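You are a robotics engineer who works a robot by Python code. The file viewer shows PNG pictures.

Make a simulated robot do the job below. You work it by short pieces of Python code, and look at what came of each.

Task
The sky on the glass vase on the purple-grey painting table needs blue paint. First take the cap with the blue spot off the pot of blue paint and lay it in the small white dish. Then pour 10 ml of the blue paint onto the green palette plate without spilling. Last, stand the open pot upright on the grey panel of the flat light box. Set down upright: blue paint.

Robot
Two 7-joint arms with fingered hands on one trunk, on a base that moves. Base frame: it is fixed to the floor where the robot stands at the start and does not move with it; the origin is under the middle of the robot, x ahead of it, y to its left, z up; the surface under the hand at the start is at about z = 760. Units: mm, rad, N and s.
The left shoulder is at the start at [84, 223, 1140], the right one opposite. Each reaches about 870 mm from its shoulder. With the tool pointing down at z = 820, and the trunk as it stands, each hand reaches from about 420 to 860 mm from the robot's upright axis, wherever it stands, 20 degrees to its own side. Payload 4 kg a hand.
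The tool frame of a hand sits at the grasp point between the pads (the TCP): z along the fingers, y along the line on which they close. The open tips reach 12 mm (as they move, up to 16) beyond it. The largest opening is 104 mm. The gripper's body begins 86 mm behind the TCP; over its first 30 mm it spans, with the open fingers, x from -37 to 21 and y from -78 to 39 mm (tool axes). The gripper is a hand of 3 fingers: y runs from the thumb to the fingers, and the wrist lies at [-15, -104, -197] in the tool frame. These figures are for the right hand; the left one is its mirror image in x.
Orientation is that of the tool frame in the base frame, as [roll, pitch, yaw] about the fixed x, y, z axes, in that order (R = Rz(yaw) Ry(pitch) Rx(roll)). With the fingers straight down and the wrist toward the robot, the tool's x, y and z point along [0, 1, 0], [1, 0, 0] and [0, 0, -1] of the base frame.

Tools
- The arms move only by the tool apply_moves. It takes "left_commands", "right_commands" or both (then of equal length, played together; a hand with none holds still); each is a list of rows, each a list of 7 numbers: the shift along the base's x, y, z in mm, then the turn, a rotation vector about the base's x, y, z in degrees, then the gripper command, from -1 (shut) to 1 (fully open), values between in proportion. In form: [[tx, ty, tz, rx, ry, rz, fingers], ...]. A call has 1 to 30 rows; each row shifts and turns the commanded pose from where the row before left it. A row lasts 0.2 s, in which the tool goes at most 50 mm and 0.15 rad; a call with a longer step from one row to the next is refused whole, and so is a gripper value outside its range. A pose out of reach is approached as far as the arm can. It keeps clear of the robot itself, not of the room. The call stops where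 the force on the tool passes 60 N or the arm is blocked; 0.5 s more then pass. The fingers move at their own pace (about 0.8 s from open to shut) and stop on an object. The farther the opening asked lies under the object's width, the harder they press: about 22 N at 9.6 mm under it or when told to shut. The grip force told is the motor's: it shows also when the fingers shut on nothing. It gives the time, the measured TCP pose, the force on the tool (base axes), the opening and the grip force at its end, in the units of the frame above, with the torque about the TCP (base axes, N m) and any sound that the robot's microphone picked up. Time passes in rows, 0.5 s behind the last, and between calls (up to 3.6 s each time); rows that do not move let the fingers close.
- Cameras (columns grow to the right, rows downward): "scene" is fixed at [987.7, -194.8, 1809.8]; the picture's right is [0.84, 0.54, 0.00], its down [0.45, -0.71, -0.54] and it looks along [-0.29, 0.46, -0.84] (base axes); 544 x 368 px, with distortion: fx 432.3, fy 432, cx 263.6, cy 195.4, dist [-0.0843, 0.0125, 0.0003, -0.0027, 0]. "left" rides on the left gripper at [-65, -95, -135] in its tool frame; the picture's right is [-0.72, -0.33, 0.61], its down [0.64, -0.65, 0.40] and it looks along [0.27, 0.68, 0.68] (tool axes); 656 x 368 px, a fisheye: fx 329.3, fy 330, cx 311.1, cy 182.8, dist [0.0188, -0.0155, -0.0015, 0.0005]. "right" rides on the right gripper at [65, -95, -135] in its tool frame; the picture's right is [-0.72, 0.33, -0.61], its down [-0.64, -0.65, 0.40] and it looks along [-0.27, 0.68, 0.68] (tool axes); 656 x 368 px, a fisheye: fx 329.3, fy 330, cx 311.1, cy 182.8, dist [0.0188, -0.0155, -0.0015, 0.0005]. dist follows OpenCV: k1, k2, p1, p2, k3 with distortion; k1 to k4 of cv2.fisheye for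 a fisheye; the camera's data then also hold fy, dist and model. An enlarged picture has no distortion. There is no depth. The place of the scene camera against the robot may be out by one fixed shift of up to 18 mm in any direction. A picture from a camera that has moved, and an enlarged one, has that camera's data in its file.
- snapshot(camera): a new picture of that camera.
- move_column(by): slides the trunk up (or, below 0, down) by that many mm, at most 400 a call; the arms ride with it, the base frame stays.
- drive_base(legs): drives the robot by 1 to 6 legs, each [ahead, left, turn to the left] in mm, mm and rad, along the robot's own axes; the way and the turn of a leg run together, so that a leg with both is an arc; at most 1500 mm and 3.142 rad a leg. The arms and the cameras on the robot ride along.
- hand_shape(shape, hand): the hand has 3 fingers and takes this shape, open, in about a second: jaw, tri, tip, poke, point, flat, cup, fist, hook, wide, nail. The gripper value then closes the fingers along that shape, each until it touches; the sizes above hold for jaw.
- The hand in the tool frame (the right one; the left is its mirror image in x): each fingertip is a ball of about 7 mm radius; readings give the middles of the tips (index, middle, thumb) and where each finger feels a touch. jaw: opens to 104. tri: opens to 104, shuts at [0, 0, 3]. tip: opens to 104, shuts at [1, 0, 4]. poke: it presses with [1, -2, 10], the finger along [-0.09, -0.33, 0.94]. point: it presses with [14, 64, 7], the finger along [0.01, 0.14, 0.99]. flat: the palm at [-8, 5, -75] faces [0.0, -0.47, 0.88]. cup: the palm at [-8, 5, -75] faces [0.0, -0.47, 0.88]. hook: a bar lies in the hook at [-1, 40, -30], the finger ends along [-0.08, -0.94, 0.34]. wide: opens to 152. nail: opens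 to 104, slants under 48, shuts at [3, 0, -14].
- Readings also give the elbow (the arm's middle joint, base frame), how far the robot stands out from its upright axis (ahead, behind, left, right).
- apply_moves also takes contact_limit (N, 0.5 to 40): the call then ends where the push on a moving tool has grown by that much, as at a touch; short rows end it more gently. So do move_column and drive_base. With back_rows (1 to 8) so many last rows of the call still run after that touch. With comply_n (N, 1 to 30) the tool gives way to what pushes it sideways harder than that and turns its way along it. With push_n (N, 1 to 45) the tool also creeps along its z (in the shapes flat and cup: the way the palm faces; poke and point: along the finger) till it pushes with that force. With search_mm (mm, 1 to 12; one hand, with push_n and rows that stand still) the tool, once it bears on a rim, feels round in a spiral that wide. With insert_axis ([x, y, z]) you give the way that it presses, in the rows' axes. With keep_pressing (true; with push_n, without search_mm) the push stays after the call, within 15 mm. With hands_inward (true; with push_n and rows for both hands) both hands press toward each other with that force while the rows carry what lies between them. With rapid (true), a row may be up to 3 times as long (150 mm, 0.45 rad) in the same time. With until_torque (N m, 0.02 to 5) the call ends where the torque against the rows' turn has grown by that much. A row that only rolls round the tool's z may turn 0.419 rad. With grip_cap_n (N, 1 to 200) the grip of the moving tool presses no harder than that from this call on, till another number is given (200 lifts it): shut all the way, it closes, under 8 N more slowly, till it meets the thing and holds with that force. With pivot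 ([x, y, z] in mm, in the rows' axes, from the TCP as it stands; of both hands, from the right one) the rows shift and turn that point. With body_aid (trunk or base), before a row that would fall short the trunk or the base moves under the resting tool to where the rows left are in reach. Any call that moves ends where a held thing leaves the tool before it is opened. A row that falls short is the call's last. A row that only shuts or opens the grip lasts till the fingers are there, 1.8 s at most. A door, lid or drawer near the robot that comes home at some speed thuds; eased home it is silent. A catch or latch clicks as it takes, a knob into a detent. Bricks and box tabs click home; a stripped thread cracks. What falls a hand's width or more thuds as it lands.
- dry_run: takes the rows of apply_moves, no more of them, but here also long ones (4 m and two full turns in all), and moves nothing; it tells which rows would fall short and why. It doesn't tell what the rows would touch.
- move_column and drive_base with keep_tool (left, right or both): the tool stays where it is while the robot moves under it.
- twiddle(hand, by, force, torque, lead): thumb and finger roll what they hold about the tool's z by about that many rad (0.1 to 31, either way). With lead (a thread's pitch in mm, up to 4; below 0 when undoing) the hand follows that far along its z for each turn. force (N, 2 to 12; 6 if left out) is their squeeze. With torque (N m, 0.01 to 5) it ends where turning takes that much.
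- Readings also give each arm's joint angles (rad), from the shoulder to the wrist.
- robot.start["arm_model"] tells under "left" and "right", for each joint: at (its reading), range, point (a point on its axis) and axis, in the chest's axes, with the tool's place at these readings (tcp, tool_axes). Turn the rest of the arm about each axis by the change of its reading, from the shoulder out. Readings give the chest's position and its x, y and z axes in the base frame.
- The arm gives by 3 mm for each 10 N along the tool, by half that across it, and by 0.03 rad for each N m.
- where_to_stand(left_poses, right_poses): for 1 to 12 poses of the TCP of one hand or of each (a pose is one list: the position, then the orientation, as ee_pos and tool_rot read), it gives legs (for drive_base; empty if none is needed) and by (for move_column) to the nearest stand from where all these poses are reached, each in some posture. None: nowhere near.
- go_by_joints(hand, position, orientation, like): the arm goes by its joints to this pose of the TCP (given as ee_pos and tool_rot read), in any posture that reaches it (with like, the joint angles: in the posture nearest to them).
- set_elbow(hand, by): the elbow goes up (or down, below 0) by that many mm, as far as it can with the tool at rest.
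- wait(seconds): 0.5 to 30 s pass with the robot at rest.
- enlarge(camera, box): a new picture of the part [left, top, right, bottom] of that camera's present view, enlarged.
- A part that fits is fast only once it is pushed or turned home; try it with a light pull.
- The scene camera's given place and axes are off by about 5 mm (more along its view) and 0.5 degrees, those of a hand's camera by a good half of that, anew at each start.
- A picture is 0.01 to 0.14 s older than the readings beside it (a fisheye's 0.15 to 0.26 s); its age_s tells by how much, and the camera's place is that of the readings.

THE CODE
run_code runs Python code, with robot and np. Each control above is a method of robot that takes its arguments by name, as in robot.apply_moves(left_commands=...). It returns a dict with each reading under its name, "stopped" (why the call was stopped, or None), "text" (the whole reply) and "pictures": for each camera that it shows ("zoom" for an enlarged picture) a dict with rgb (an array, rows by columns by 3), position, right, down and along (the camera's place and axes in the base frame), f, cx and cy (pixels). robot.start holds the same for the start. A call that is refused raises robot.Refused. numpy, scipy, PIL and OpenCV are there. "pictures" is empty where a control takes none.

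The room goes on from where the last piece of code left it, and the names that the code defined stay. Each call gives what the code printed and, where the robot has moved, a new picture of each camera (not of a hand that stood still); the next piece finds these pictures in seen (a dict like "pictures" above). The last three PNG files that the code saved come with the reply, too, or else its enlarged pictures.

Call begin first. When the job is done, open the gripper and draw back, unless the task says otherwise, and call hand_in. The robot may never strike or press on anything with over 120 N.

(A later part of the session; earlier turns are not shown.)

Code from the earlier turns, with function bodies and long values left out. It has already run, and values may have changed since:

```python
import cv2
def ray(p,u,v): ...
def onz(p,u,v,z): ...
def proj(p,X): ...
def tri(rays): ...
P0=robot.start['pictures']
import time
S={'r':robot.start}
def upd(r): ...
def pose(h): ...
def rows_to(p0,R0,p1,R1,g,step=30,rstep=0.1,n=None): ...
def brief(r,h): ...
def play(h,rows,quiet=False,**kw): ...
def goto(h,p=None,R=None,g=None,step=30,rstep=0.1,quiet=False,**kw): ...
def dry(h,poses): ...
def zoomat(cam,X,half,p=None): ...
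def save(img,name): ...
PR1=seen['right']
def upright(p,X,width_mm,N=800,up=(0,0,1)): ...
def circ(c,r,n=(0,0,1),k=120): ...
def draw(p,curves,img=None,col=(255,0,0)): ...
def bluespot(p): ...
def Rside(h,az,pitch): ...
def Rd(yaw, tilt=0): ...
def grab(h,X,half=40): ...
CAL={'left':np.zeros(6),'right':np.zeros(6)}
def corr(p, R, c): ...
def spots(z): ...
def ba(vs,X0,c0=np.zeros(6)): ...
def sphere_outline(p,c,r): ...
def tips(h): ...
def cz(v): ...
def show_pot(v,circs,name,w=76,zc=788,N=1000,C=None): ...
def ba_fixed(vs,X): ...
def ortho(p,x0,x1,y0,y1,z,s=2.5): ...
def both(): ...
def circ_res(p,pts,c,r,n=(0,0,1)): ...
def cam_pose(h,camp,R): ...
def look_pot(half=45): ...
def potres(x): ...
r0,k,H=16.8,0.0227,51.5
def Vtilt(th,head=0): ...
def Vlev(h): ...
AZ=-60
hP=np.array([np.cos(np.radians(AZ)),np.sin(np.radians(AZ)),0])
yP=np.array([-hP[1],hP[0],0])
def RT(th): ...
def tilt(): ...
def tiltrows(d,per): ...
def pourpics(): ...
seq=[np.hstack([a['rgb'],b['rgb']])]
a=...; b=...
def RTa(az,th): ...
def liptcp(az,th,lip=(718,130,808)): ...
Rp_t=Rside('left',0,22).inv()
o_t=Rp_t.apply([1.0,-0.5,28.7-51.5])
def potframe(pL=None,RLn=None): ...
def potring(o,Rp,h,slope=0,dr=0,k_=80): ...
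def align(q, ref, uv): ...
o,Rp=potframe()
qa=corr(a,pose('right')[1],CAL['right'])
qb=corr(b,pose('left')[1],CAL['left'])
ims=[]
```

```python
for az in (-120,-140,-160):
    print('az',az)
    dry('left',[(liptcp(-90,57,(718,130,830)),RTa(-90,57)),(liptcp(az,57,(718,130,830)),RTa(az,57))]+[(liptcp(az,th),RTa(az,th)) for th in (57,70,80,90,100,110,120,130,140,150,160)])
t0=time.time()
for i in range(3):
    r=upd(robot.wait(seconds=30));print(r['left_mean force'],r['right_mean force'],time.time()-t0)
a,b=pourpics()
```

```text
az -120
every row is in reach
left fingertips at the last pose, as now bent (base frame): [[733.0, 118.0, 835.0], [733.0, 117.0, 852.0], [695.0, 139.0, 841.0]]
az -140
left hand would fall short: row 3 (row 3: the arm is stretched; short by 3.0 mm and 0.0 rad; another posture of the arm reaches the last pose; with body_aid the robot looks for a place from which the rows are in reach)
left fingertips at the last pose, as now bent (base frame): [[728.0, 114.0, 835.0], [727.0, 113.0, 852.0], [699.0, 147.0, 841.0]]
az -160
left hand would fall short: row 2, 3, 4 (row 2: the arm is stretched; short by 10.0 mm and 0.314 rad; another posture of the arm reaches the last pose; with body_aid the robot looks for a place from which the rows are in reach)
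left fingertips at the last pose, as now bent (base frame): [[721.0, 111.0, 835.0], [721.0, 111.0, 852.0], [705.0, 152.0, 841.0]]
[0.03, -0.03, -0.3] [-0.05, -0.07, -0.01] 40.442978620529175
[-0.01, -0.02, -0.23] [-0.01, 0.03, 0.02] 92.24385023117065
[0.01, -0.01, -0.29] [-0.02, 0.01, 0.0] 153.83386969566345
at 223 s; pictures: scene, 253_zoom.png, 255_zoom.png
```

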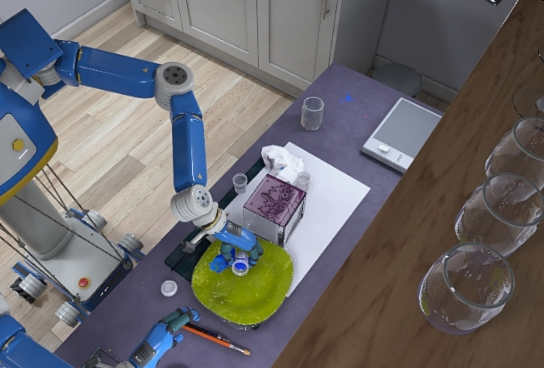

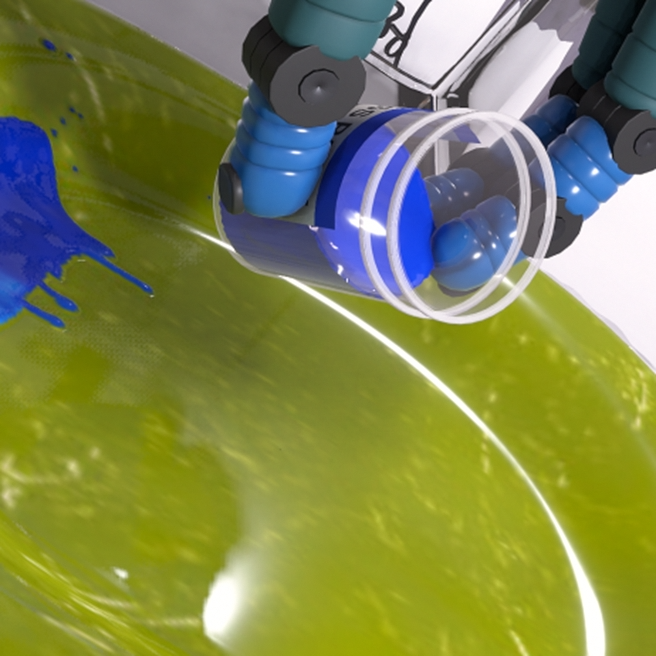

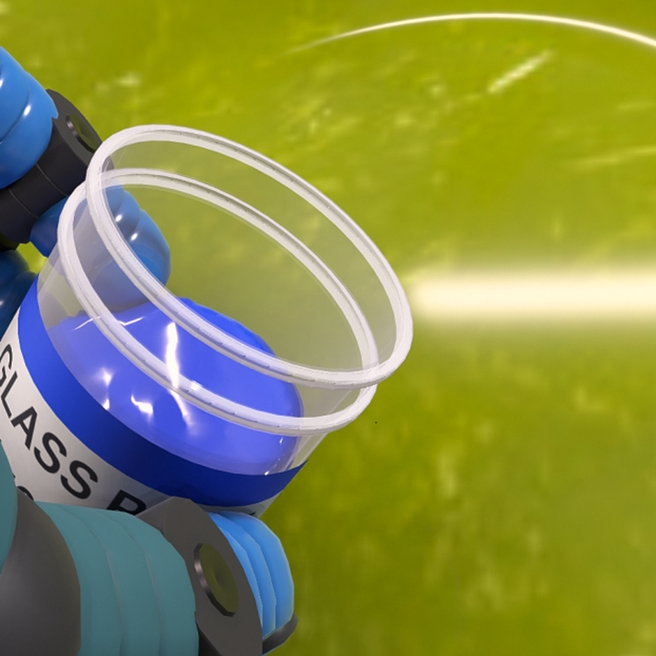

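```python
for camp,yaw,tl in [((660,-160,890),70,40),((700,-140,890),70,40),((700,-140,890),55,35),((720,-120,900),60,30),((690,-140,860),60,50)]:
    R=Rd(yaw,tl);P=cam_pose('right',camp,R)
    q=dict(PR1);q.update(position=np.array(camp,float),right=R.apply([-0.72,0.33,-0.61]),down=R.apply([-0.64,-0.65,0.40]),along=R.apply([-0.27,0.68,0.68]))
    print(camp,yaw,tl,'tcp',P,'pot px',proj(q,[[718,130,820],[718,130,770]]).ravel())
    dry('right',[(P,R)])
```

```text
(660, -160, 890) 70 40 tcp [775.65 -32.3  847.65] pot px [175.43 128.28 143.61 169.66]
right hand would fall short: row 1 (row 1: the arm is stretched; short by 47.0 mm and 0.087 rad; the last pose is in reach with the trunk moved by -100.0 mm; with body_aid the robot looks for a place from which the rows are in reach)
right fingertips at the last pose, as now bent (base frame): [[779.0, -4.0, 867.0], [795.0, -10.0, 867.0], [767.0, -55.0, 825.0]]
(700, -140, 890) 70 40 tcp [815.65 -12.3  847.65] pot px [137.96 107.2  104.88 154.03]
right hand would fall short: row 1 (row 1: the arm is stretched; short by 99.0 mm and 0.157 rad; no clear posture reaches the last pose from here; it does with the base 100.0 mm ahead and 0.0 to the left and the trunk moved by -150.0; with body_aid the robot looks for a place from which the rows are in reach)
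right fingertips at the last pose, as now bent (base frame): [[819.0, 16.0, 867.0], [835.0, 10.0, 867.0], [807.0, -35.0, 825.0]]
(700, -140, 890) 55 35 tcp [842.29 -50.11 833.9 ] pot px [88.78 35.47 57.06 87.3 ]
right hand would fall short: row 1 (row 1: the arm is stretched; short by 97.0 mm and 0.297 rad; no clear posture reaches the last pose from here; it does with the base 100.0 mm ahead and 0.0 to the left; with body_aid the robot looks for a place from which the rows are in reach)
right fingertips at the last pose, as now bent (base frame): [[854.0, -23.0, 851.0], [868.0, -32.0, 851.0], [827.0, -72.0, 813.0]]
(720, -120, 900) 60 30 tcp [851.18 -22.79 830.59] pot px [99.35 34.24 68.17 88.27]
right hand would fall short: row 1 (row 1: the arm is stretched; short by 124.0 mm and 0.332 rad; no clear posture reaches the last pose from here; it does with the base 100.0 mm ahead and 0.0 to the left and the trunk moved by -150.0; with body_aid the robot looks for a place from which the rows are in reach)
right fingertips at the last pose, as now bent (base frame): [[861.0, 7.0, 845.0], [876.0, -2.0, 845.0], [837.0, -47.0, 812.0]]
(690, -140, 860) 60 50 tcp [828.53 -30.06 846.  ] pot px [ 87.59  92.18  51.3  143.25]
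right hand would fall short: row 1 (row 1: the arm is stretched; short by 94.0 mm and 0.244 rad; the last pose is in reach with the trunk moved by -200.0 mm; with body_aid the robot looks for a place from which the rows are in reach)
right fingertips at the last pose, as now bent (base frame): [[835.0, -6.0, 870.0], [850.0, -15.0, 870.0], [819.0, -47.0, 819.0]]
at 223 s; pictures: scene
```

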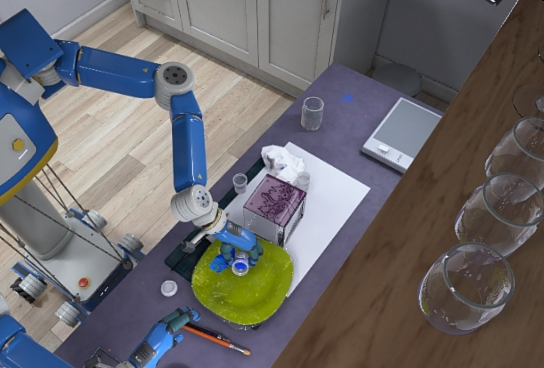

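```python
R=Rd(50,10)
dry('right',[([600,-150,940],Rd(70,35)),([400,-130,900],R)])
goto('right',[600,-150,940],Rd(70,35))
goto('right',[400,-130,900],R)
r=upd(robot.wait(seconds=0.5))
pu=robot.snapshot(camera='right')['pictures']['right']
save(cv2.resize(pu['rgb'],None,fx=2,fy=2,interpolation=cv2.INTER_CUBIC),'u.png')
for uv in [(68,320),(135,245),(100,222),(125,272),(75,305)]: print(uv,onz(P0['scene'],*uv,100),onz(P0['scene'],*uv,220))
print(r['stands out'])
```

```text
every row is in reach
right fingertips at the last pose, as now bent (base frame): [[417.0, -101.0, 903.0], [430.0, -112.0, 903.0], [379.0, -155.0, 892.0]]
right t 224.9 pos [598.4, -149.5, 941.9] rot [2.539, -0.002, 2.799] F [-0.1, 0.4, -0.1] T [-0.01, 0.01, -0.01] open 50.5 gf 0.1 stopped None
right t 226.9 pos [401.4, -130.6, 901.9] rot [2.957, 0.002, 2.432] F [0.5, -0.9, -0.4] T [-0.02, -0.02, 0.02] open 50.5 gf 0.0 stopped None
(68, 320) [  52.11 -194.2   100.  ] [ 117.78 -194.24  220.  ]
(135, 245) [ 57.88 211.28 100.  ] [123.14 182.78 220.  ]
(100, 222) [-156.5   211.99  100.  ] [-76.19 183.44 220.  ]
(125, 272) [107.12  90.89 100.  ] [168.92  70.84 220.  ]
(75, 305) [  30.92 -132.92  100.  ] [  98.07 -137.27  220.  ]
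[746.0, 304.0, 443.0, 569.0]
at 227 s; pictures: scene, right, u.png
```

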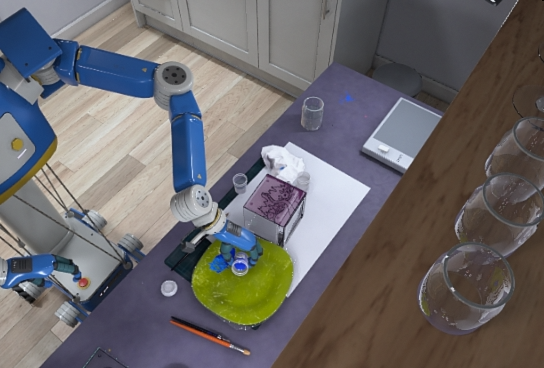

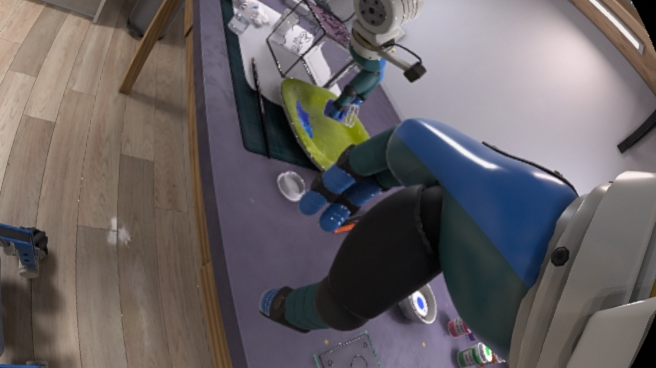

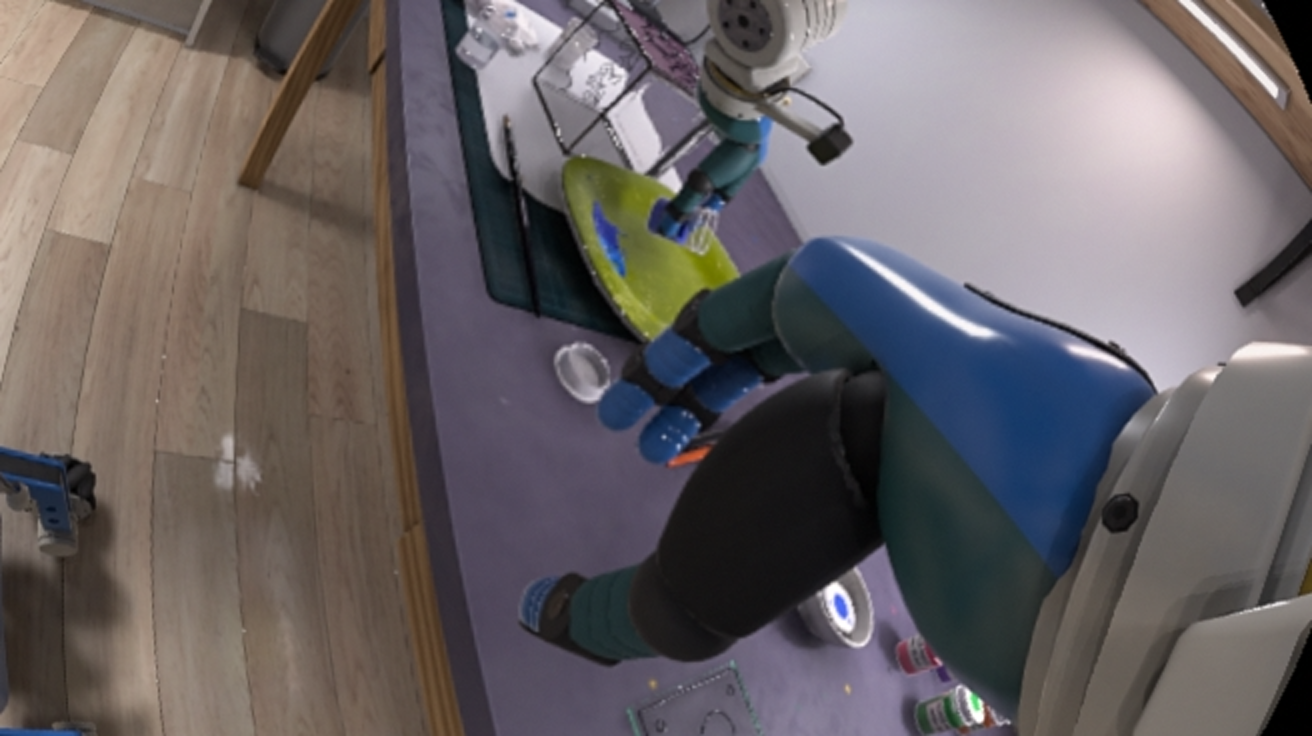

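```python
r=play('left',[[0,0,8,0,0,0,-1]]*8)
r=upd(robot.drive_base(legs=[[140,0,0]],keep_tool='left'));brief(r,'left');brief(r,'right');print(r['robot x, y, heading'],r['chest position'],r['left_joint angles'],r['left_elbow'])
for az in (-130,-150):
    print('az',az)
    dry('left',[(liptcp(-90,57,(718,130,870)),RTa(-90,57)),(liptcp(az,57,(718,130,870)),RTa(az,57))]+[(liptcp(az,th),RTa(az,th)) for th in (57,70,80,90,100,110,120,130,140,150,160)])
for camp,yaw,tl in [((700,-160,890),85,40),((740,-150,880),90,40),((720,-170,860),90,45)]:
    R=Rd(yaw,tl);P=cam_pose('right',camp,R)
    q=dict(PR1);q.update(position=np.array(camp,float),right=R.apply([-0.72,0.33,-0.61]),down=R.apply([-0.64,-0.65,0.40]),along=R.apply([-0.27,0.68,0.68]))
    print(camp,yaw,tl,'tcp',P,'pot px',proj(q,[[718,130,820],[718,130,770]]).ravel())
    dry('right',[(P,R)])
```

```text
left t 229.9 pos [700.2, 158.2, 877.5] rot [3.136, 0.19, 2.094] F [-0.8, 0.4, -0.9] T [0.01, -0.04, 0.04] open 26.7 gf 21.9 stopped None
left t 233.3 pos [697.0, 156.6, 877.0] rot [3.137, 0.191, 2.092] F [0.4, -0.2, -0.6] T [-0.01, -0.01, -0.02] open 26.6 gf 21.8 stopped None
right t 233.3 pos [538.1, -132.2, 900.1] rot [2.959, 0.002, 2.431] F [0.6, 0.1, 0.0] T [-0.02, 0.0, -0.04] open 50.5 gf 0.1 stopped None
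[136.6, -1.6, -0.008] [139.3, 0.9, 1137.5] [1.07, 1.054, -1.183, 2.11, 0.688, -1.487, 1.906] [454.7, 441.2, 1101.4]
az -130
every row is in reach
left fingertips at the last pose, as now bent (base frame): [[731.0, 114.0, 835.0], [731.0, 113.0, 852.0], [697.0, 141.0, 841.0]]
az -150
every row is in reach
left fingertips at the last pose, as now bent (base frame): [[725.0, 110.0, 835.0], [725.0, 110.0, 852.0], [702.0, 148.0, 841.0]]
(700, -160, 890) 85 40 tcp [778.66  -6.72 847.65] pot px [205.96 155.75 173.05 196.13]
every row is in reach
right fingertips at the last pose, as now bent (base frame): [[776.0, 22.0, 866.0], [793.0, 20.0, 866.0], [778.0, -30.0, 823.0]]
(740, -150, 880) 90 40 tcp [805.     9.55 837.65] pot px [198.42 137.86 164.02 180.7 ]
every row is in reach
right fingertips at the last pose, as now bent (base frame): [[800.0, 38.0, 856.0], [817.0, 38.0, 856.0], [806.0, -14.0, 813.0]]
(720, -170, 860) 90 45 tcp [785.    -7.37 831.72] pot px [214.1  155.43 180.17 196.4 ]
every row is in reach
right fingertips at the last pose, as now bent (base frame): [[780.0, 19.0, 852.0], [797.0, 19.0, 852.0], [786.0, -29.0, 805.0]]
at 233 s; pictures: scene, right, left
```

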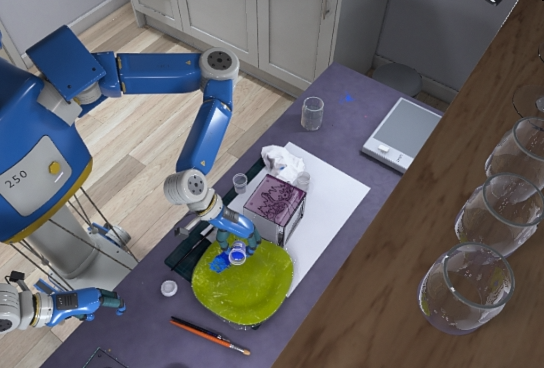

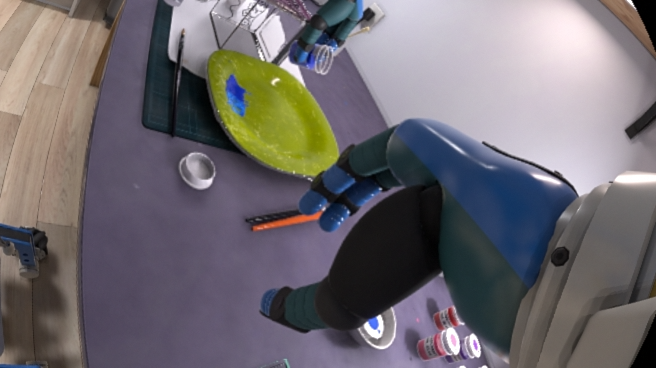

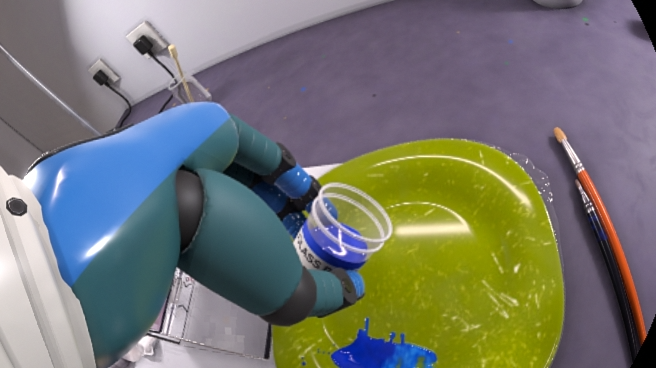

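```python
def setaz(az):
    global AZ,hP,yP
    AZ=az;hP=np.array([np.cos(np.radians(AZ)),np.sin(np.radians(AZ)),0]);yP=np.array([-hP[1],hP[0],0])
setaz(-150)
goto('left',liptcp(-150,57,(718,130,880)),RTa(-150,57),step=8,rstep=0.06)
print(S['r']['left_joint angles'],S['r']['left_elbow'])
RO2=Rd(90,40);PO2=cam_pose('right',(740,-150,885),RO2)
goto('right',[700,-100,920],Rd(80,35))
goto('right',PO2+[0,-20,30],RO2,step=20)
goto('right',PO2,RO2,step=10,contact_limit=5)
r=upd(robot.wait(seconds=1));print(tilt(),r['right_elbow'])
a,b=pourpics()
```

```text
left t 239.1 pos [749.4, 144.4, 879.4] rot [3.14, 0.194, 0.523] F [0.7, 0.0, -0.2] T [0.02, -0.01, 0.0] open 26.6 gf 21.5 stopped None
[1.11, 1.004, -1.117, 1.44, 1.925, -0.972, -0.51] [466.6, 425.0, 1105.0]
right t 241.6 pos [700.7, -100.0, 918.4] rot [2.531, 0.003, 2.965] F [-0.3, -0.5, 0.3] T [-0.03, 0.02, 0.0] open 50.5 gf 0.1 stopped None
right t 243.7 pos [805.6, -9.2, 874.4] rot [2.444, -0.003, -3.138] F [0.4, 0.2, 0.6] T [-0.05, 0.02, 0.02] open 50.5 gf 0.0 stopped None
right t 246.3 pos [803.3, 7.8, 843.2] rot [2.444, -0.004, -3.14] F [-0.8, 0.5, 0.7] T [0.04, 0.01, 0.01] open 50.5 gf 0.0 stopped None
(np.float64(56.94190205595796), np.float64(0.054567322829410264)) [504.3, -245.8, 991.3]
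at 247 s; pictures: scene, right, left, 283_zoom.png, 285_zoom.png
```

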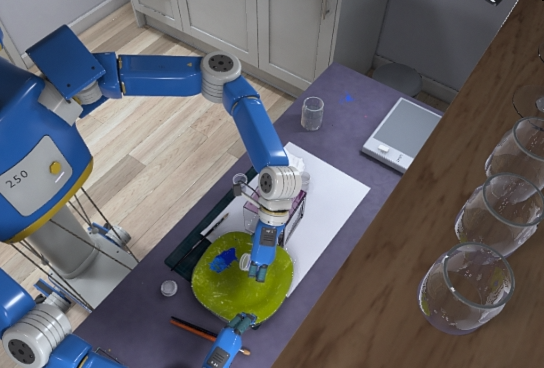

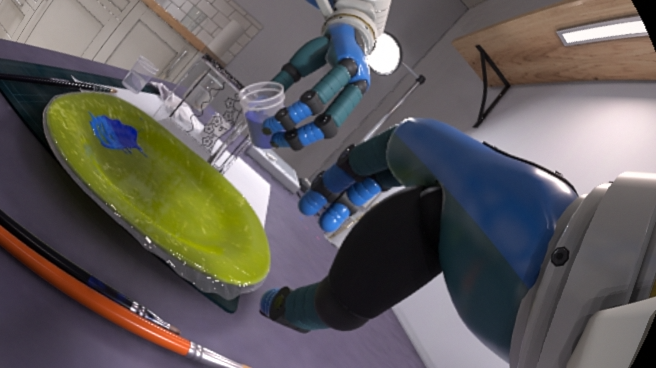

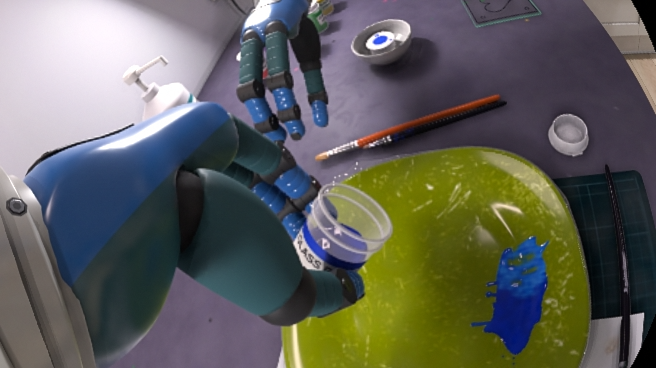

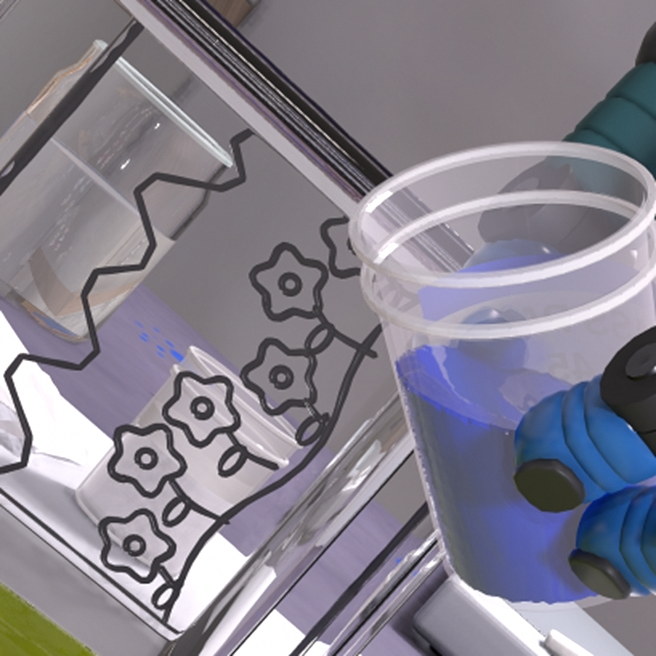

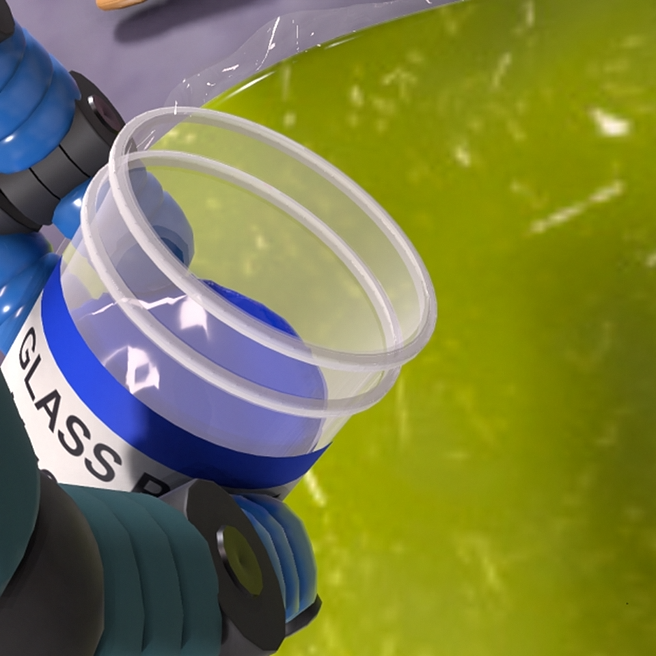

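```python
LIP=np.array([718,135,810.])
def pourpics(w=100):
    pL,RLn=pose('left');o,Rp=potframe()
    lip=o+Rp.apply([18,0,51.5])
    cen=lip-8*hP+[0,0,0]
    za=zoomat('right',cen,66)
    zb=zoomat('left',lip+[0,0,-6],80)
    qa=corr(za,pose('right')[1],CAL['right']);qb=corr(zb,RLn,CAL['left'])
    U=upright(qa,cen,w,656)
    rec=dict(t=S['r']['t'],th=tilt()[0],qa=qa,qb=qb,U=U,o=o,Rp=Rp);LOG.append(rec)
    im=np.hstack([U['rgb'],zb['rgb']]).copy();cv2.putText(im,'t %.1f th %.1f'%(rec['t'],rec['th']),(10,25),0,0.8,(255,0,0),2)
    return im
LOG=[]
TH=[57.]
def tilt_to(th,per=1.5,quiet=True):
    t0=TH[0];n=max(1,int(np.ceil(abs(th-t0)/per)));ts=np.linspace(t0,th,n+1)
    rows=[list(liptcp(AZ,ts[i+1],LIP)-liptcp(AZ,ts[i],LIP))+list(yP*(ts[i+1]-ts[i]))+[-1] for i in range(n)]
    r=play('left',rows,quiet=quiet);TH[0]=th
    if r['stopped']: print('STOPPED',r['stopped'])
    return r
goto('left',liptcp(AZ,57,LIP),RTa(AZ,57),step=7,contact_limit=4)
seq=[]
for th in (70,80):
    tilt_to(th);seq.append(pourpics())
    upd(robot.wait(seconds=2))
seq.append(pourpics())
save(cv2.resize(np.vstack(seq),None,fx=0.8,fy=0.8,interpolation=cv2.INTER_AREA),'s.png')
```

```text
left t 251.2 pos [747.7, 151.6, 811.3] rot [3.141, 0.193, 0.525] F [0.3, 1.0, -0.8] T [0.01, 0.04, -0.01] open 26.6 gf 21.7 stopped None
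at 260 s; pictures: scene, left, s.png
```

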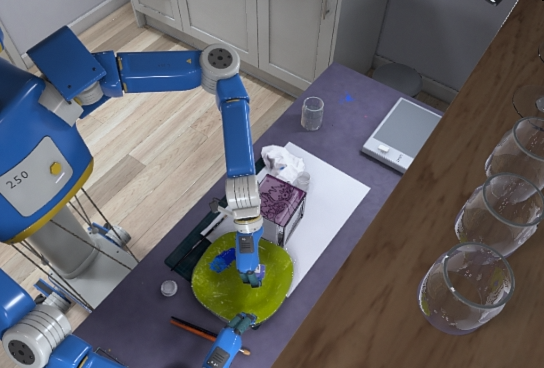

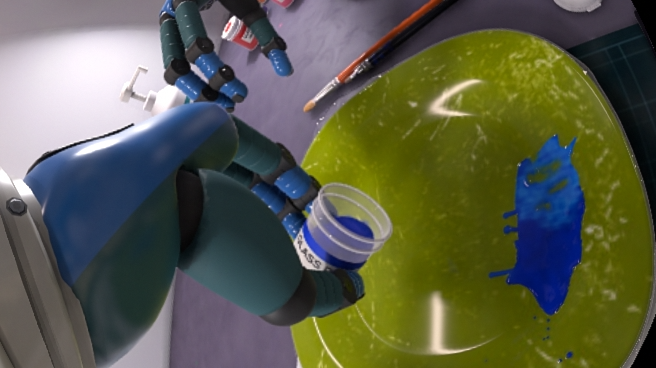

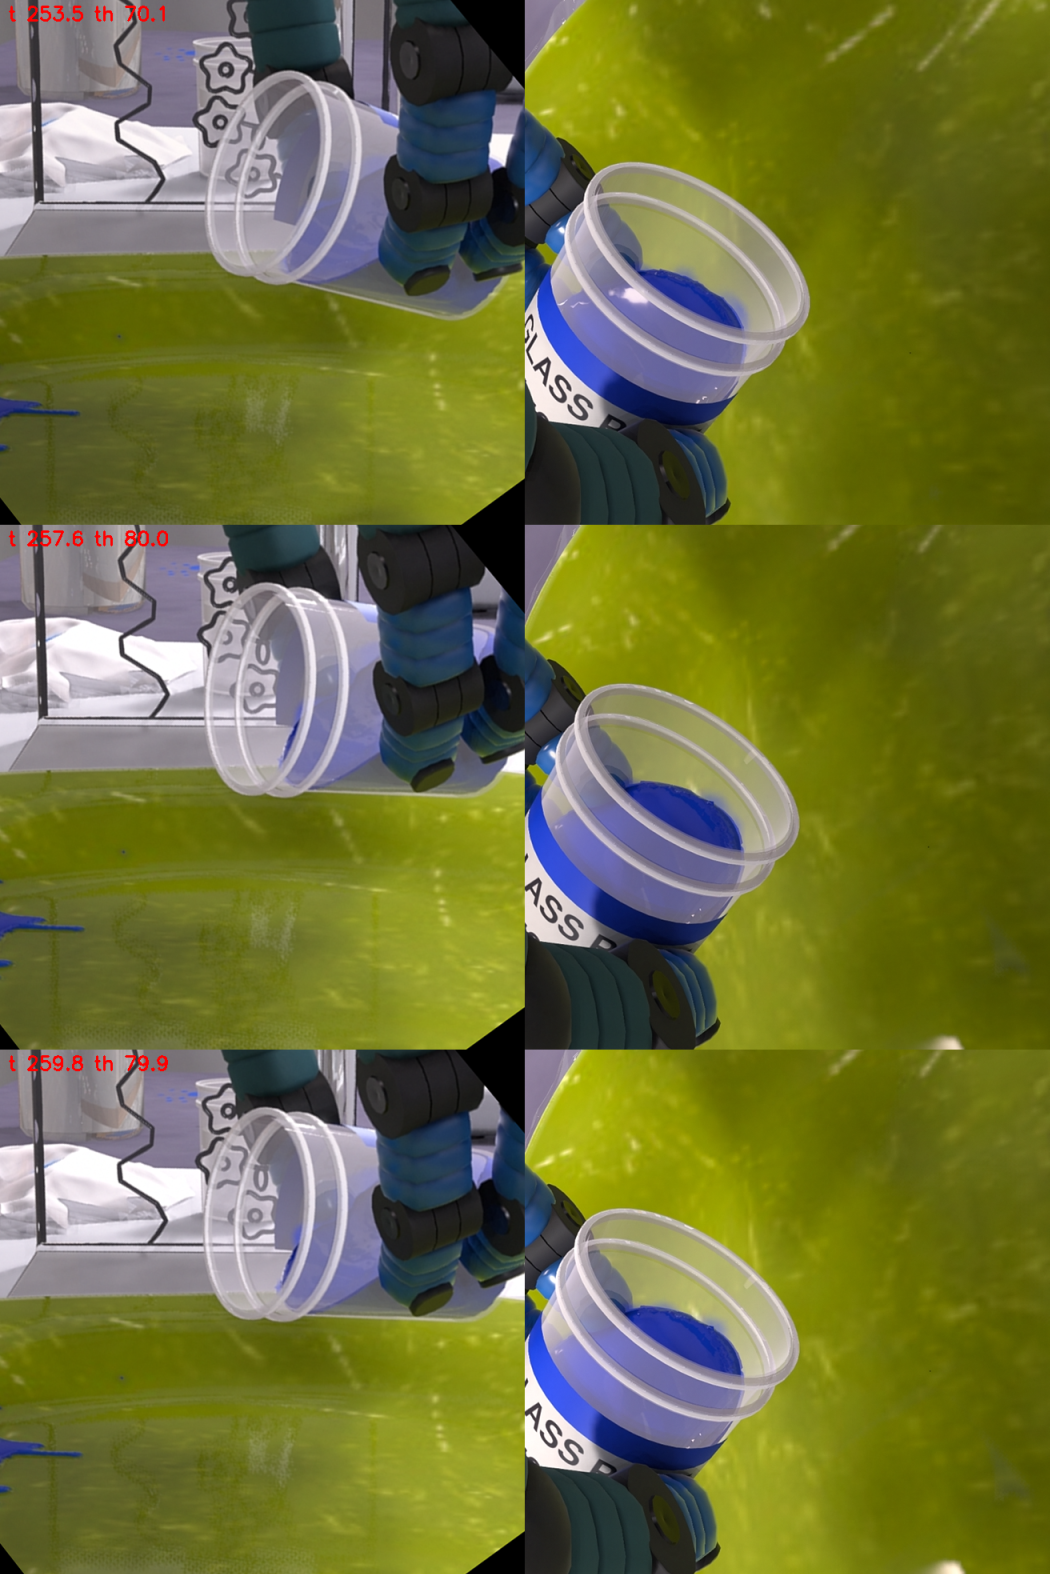

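```python
seq=[]
tilt_to(90);upd(robot.wait(seconds=2));seq.append(pourpics())
tilt_to(98);seq.append(pourpics())
upd(robot.wait(seconds=2));seq.append(pourpics())
save(cv2.resize(np.vstack(seq),None,fx=0.8,fy=0.8,interpolation=cv2.INTER_AREA),'s.png')
brief(S['r'],'left');print(S['r']['left_joint angles'],S['r']['left_elbow'])
```

```text
left t 267.8 pos [740.3, 146.4, 832.4] rot [3.138, -0.524, 0.522] F [0.8, -0.3, -0.3] T [-0.02, -0.01, -0.01] open 26.6 gf 22.1 stopped None
[1.007, 1.091, -1.25, 1.955, 0.663, -0.761, 0.194] [437.2, 456.0, 1088.4]
at 268 s; pictures: scene, left, s.png
```

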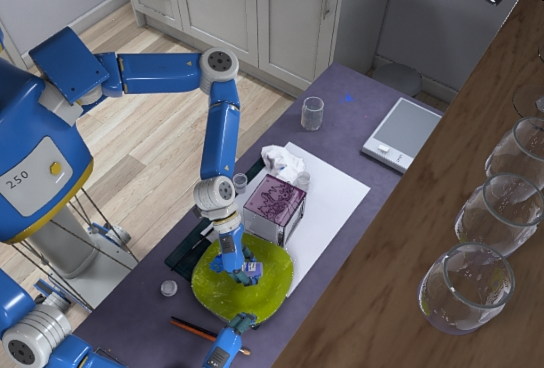

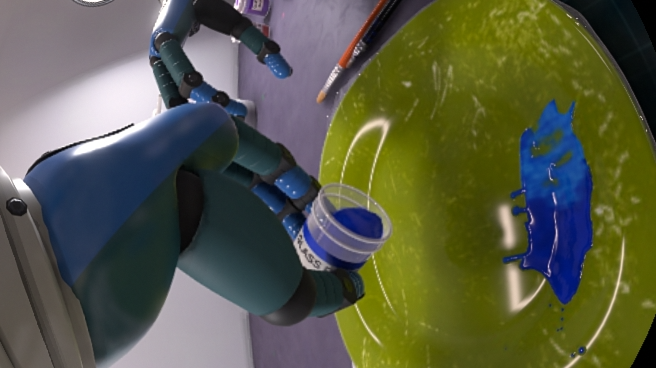

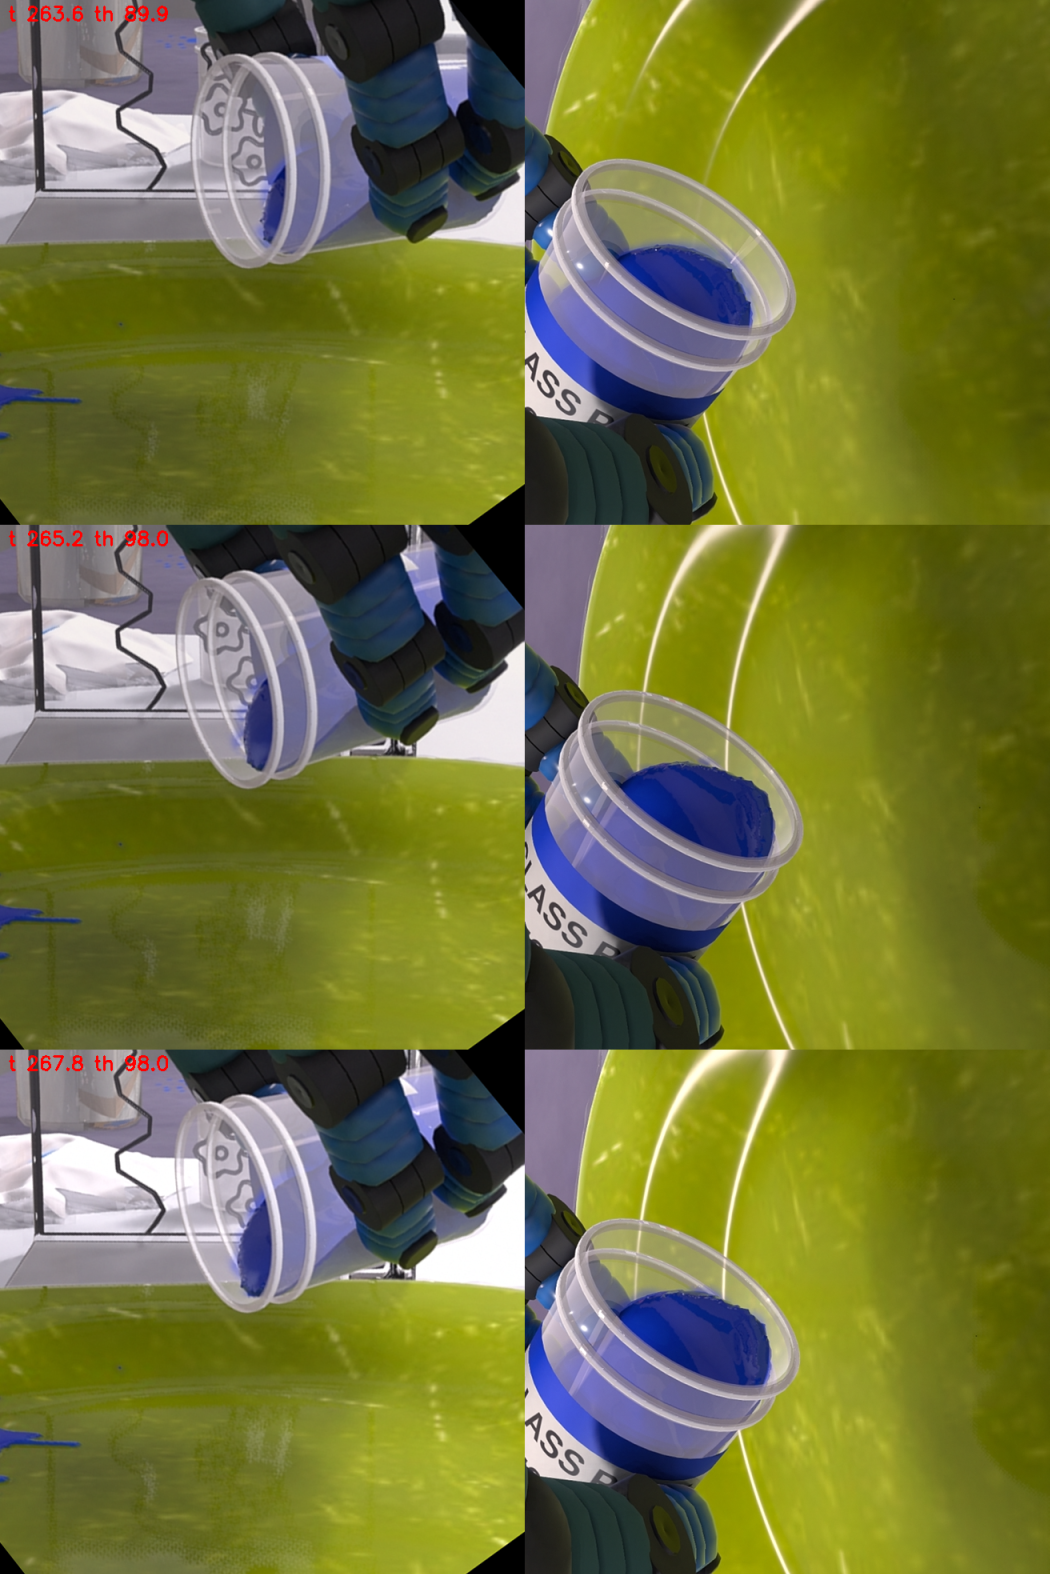

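```python
seq=[]
tilt_to(104,1);upd(robot.wait(seconds=2));seq.append(pourpics())
tilt_to(109,1);seq.append(pourpics())
upd(robot.wait(seconds=2));seq.append(pourpics())
save(cv2.resize(np.vstack(seq),None,fx=0.8,fy=0.8,interpolation=cv2.INTER_AREA),'s.png')
brief(S['r'],'left')
```

```text
left t 274.6 pos [734.3, 144.9, 837.8] rot [-3.134, -0.717, 0.514] F [0.1, 0.4, -1.3] T [0.04, 0.02, 0.03] open 26.6 gf 21.9 stopped None
at 275 s; pictures: scene, left, s.png
```

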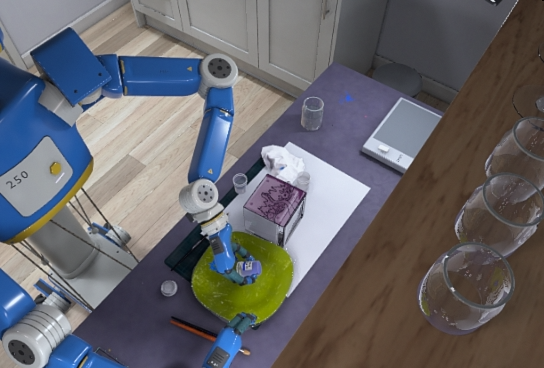

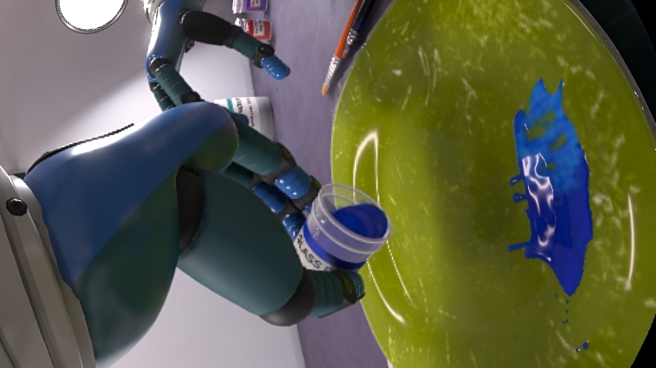

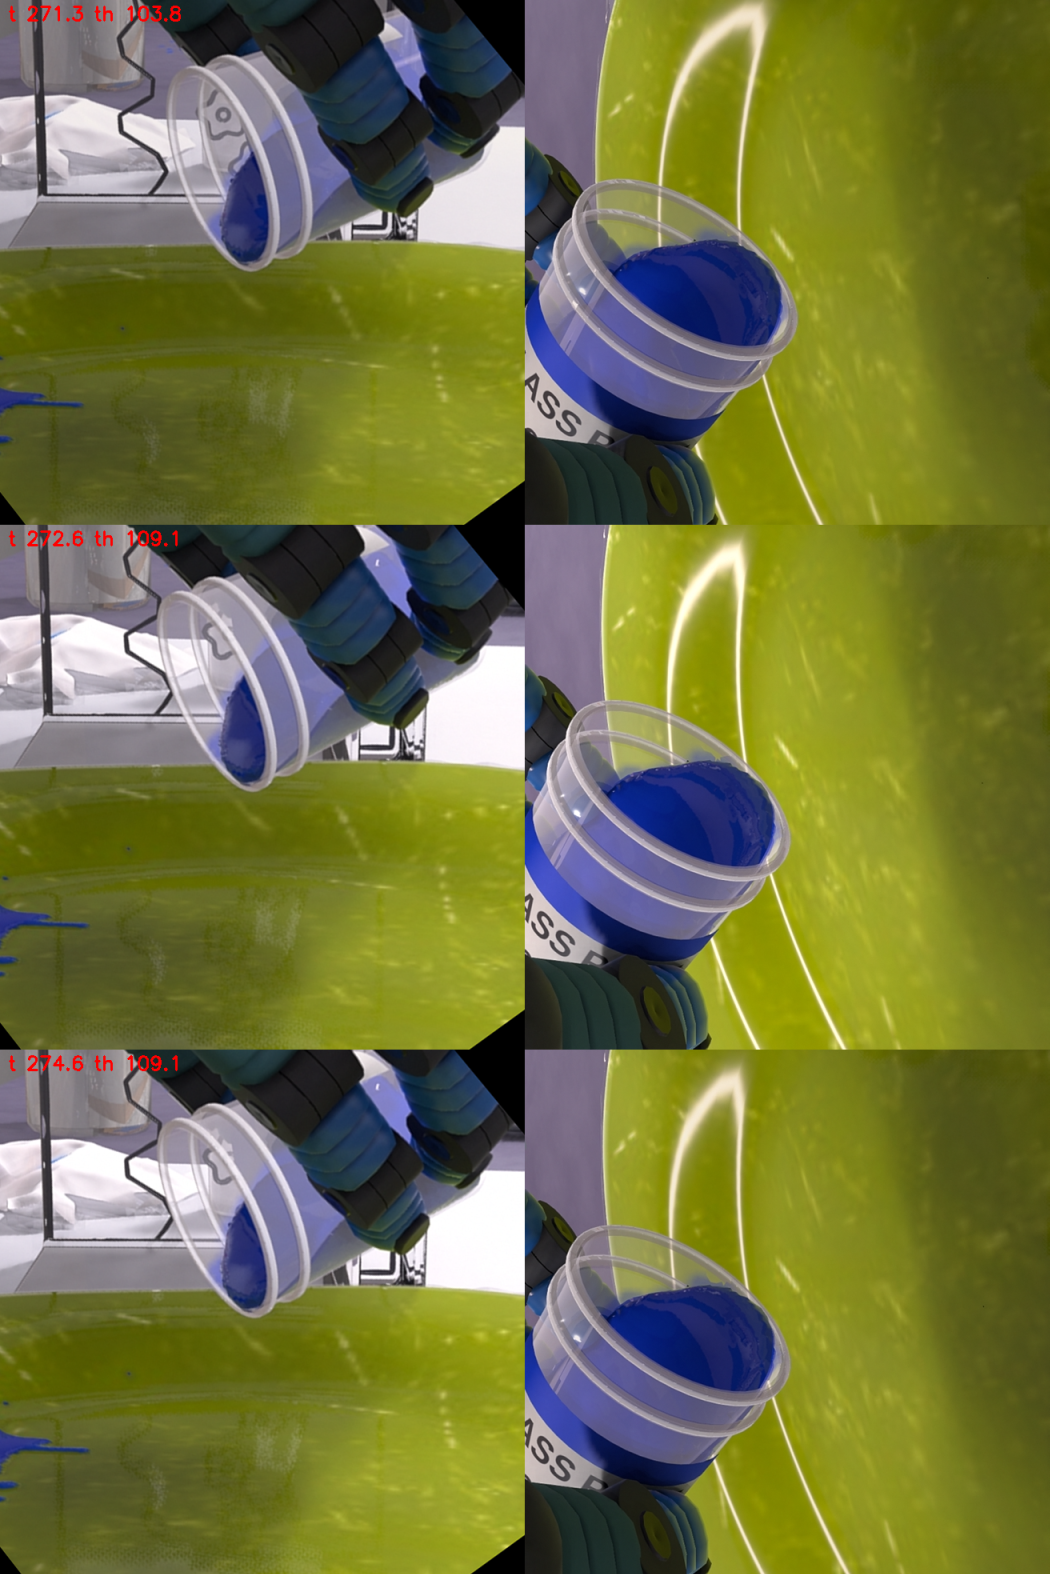

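```python
W0=[-0.3,-0.23,-0.29]
t0=time.time()
for i in range(4):
    r=upd(robot.wait(seconds=30));W0.append(r['left_mean force'][2]);print(r['left_mean force'],r['right_mean force'],round(time.time()-t0))
    if time.time()-t0>400: break
save(pourpics(),'s.png');print(np.mean(W0))
```

```text
[0.03, 0.0, -0.24] [-0.03, 0.04, -0.03] 69
[0.0, 0.02, -0.24] [-0.01, -0.01, 0.02] 126
[-0.03, 0.01, -0.27] [-0.04, 0.02, -0.01] 181
[0.05, -0.02, -0.25] [0.05, 0.06, 0.05] 249
-0.26
at 395 s; pictures: scene, s.png
```

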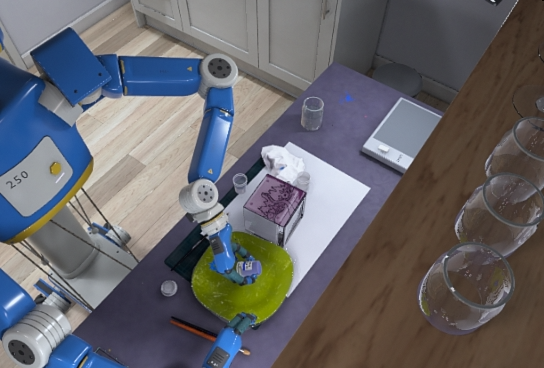

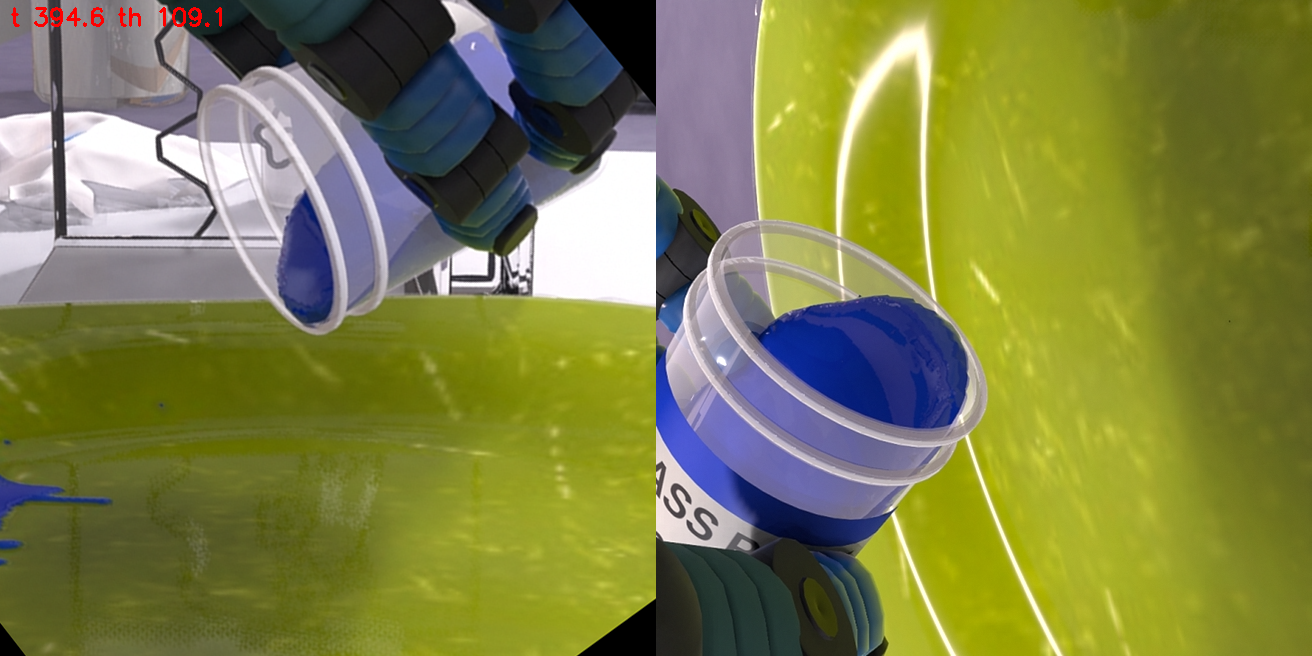

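```python
t0=time.time()
for i in range(6):
    r=upd(robot.wait(seconds=30));W0.append(r['left_mean force'][2]);print(r['left_mean force'],r['right_mean force'],round(time.time()-t0))
    if time.time()-t0>330: break
print(np.mean(W0),len(W0))
```

```text
[0.01, 0.08, -0.29] [0.04, 0.04, -0.01] 71
[-0.02, -0.03, -0.22] [-0.02, 0.01, 0.05] 142
[0.0, -0.01, -0.3] [0.01, -0.09, 0.0] 216
[0.06, 0.0, -0.2] [-0.02, 0.0, -0.01] 267
[-0.03, 0.03, -0.28] [0.04, 0.02, -0.05] 318
[-0.01, 0.0, -0.26] [0.04, 0.02, 0.03] 388
-0.25923076923076926 13
at 575 s; pictures: scene
```

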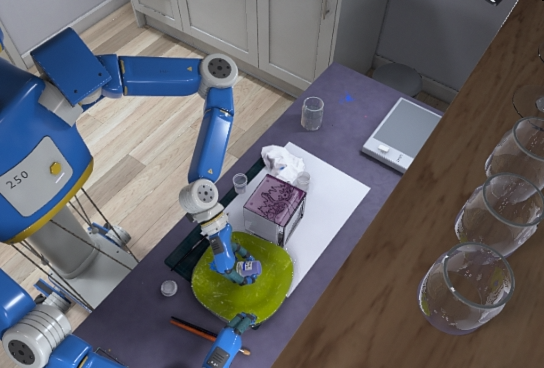

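```python
seq=[]
tilt_to(114,1);upd(robot.wait(seconds=2));seq.append(pourpics())
tilt_to(118,1);seq.append(pourpics())
upd(robot.wait(seconds=2));seq.append(pourpics())
save(cv2.resize(np.vstack(seq),None,fx=0.8,fy=0.8,interpolation=cv2.INTER_AREA),'s.png')
brief(S['r'],'left')
```

```text
left t 582.1 pos [732.1, 142.0, 840.9] rot [-3.134, -0.876, 0.514] F [0.0, -0.6, 0.4] T [0.0, 0.01, -0.01] open 26.6 gf 21.6 stopped None
at 582 s; pictures: scene, left, s.png
```

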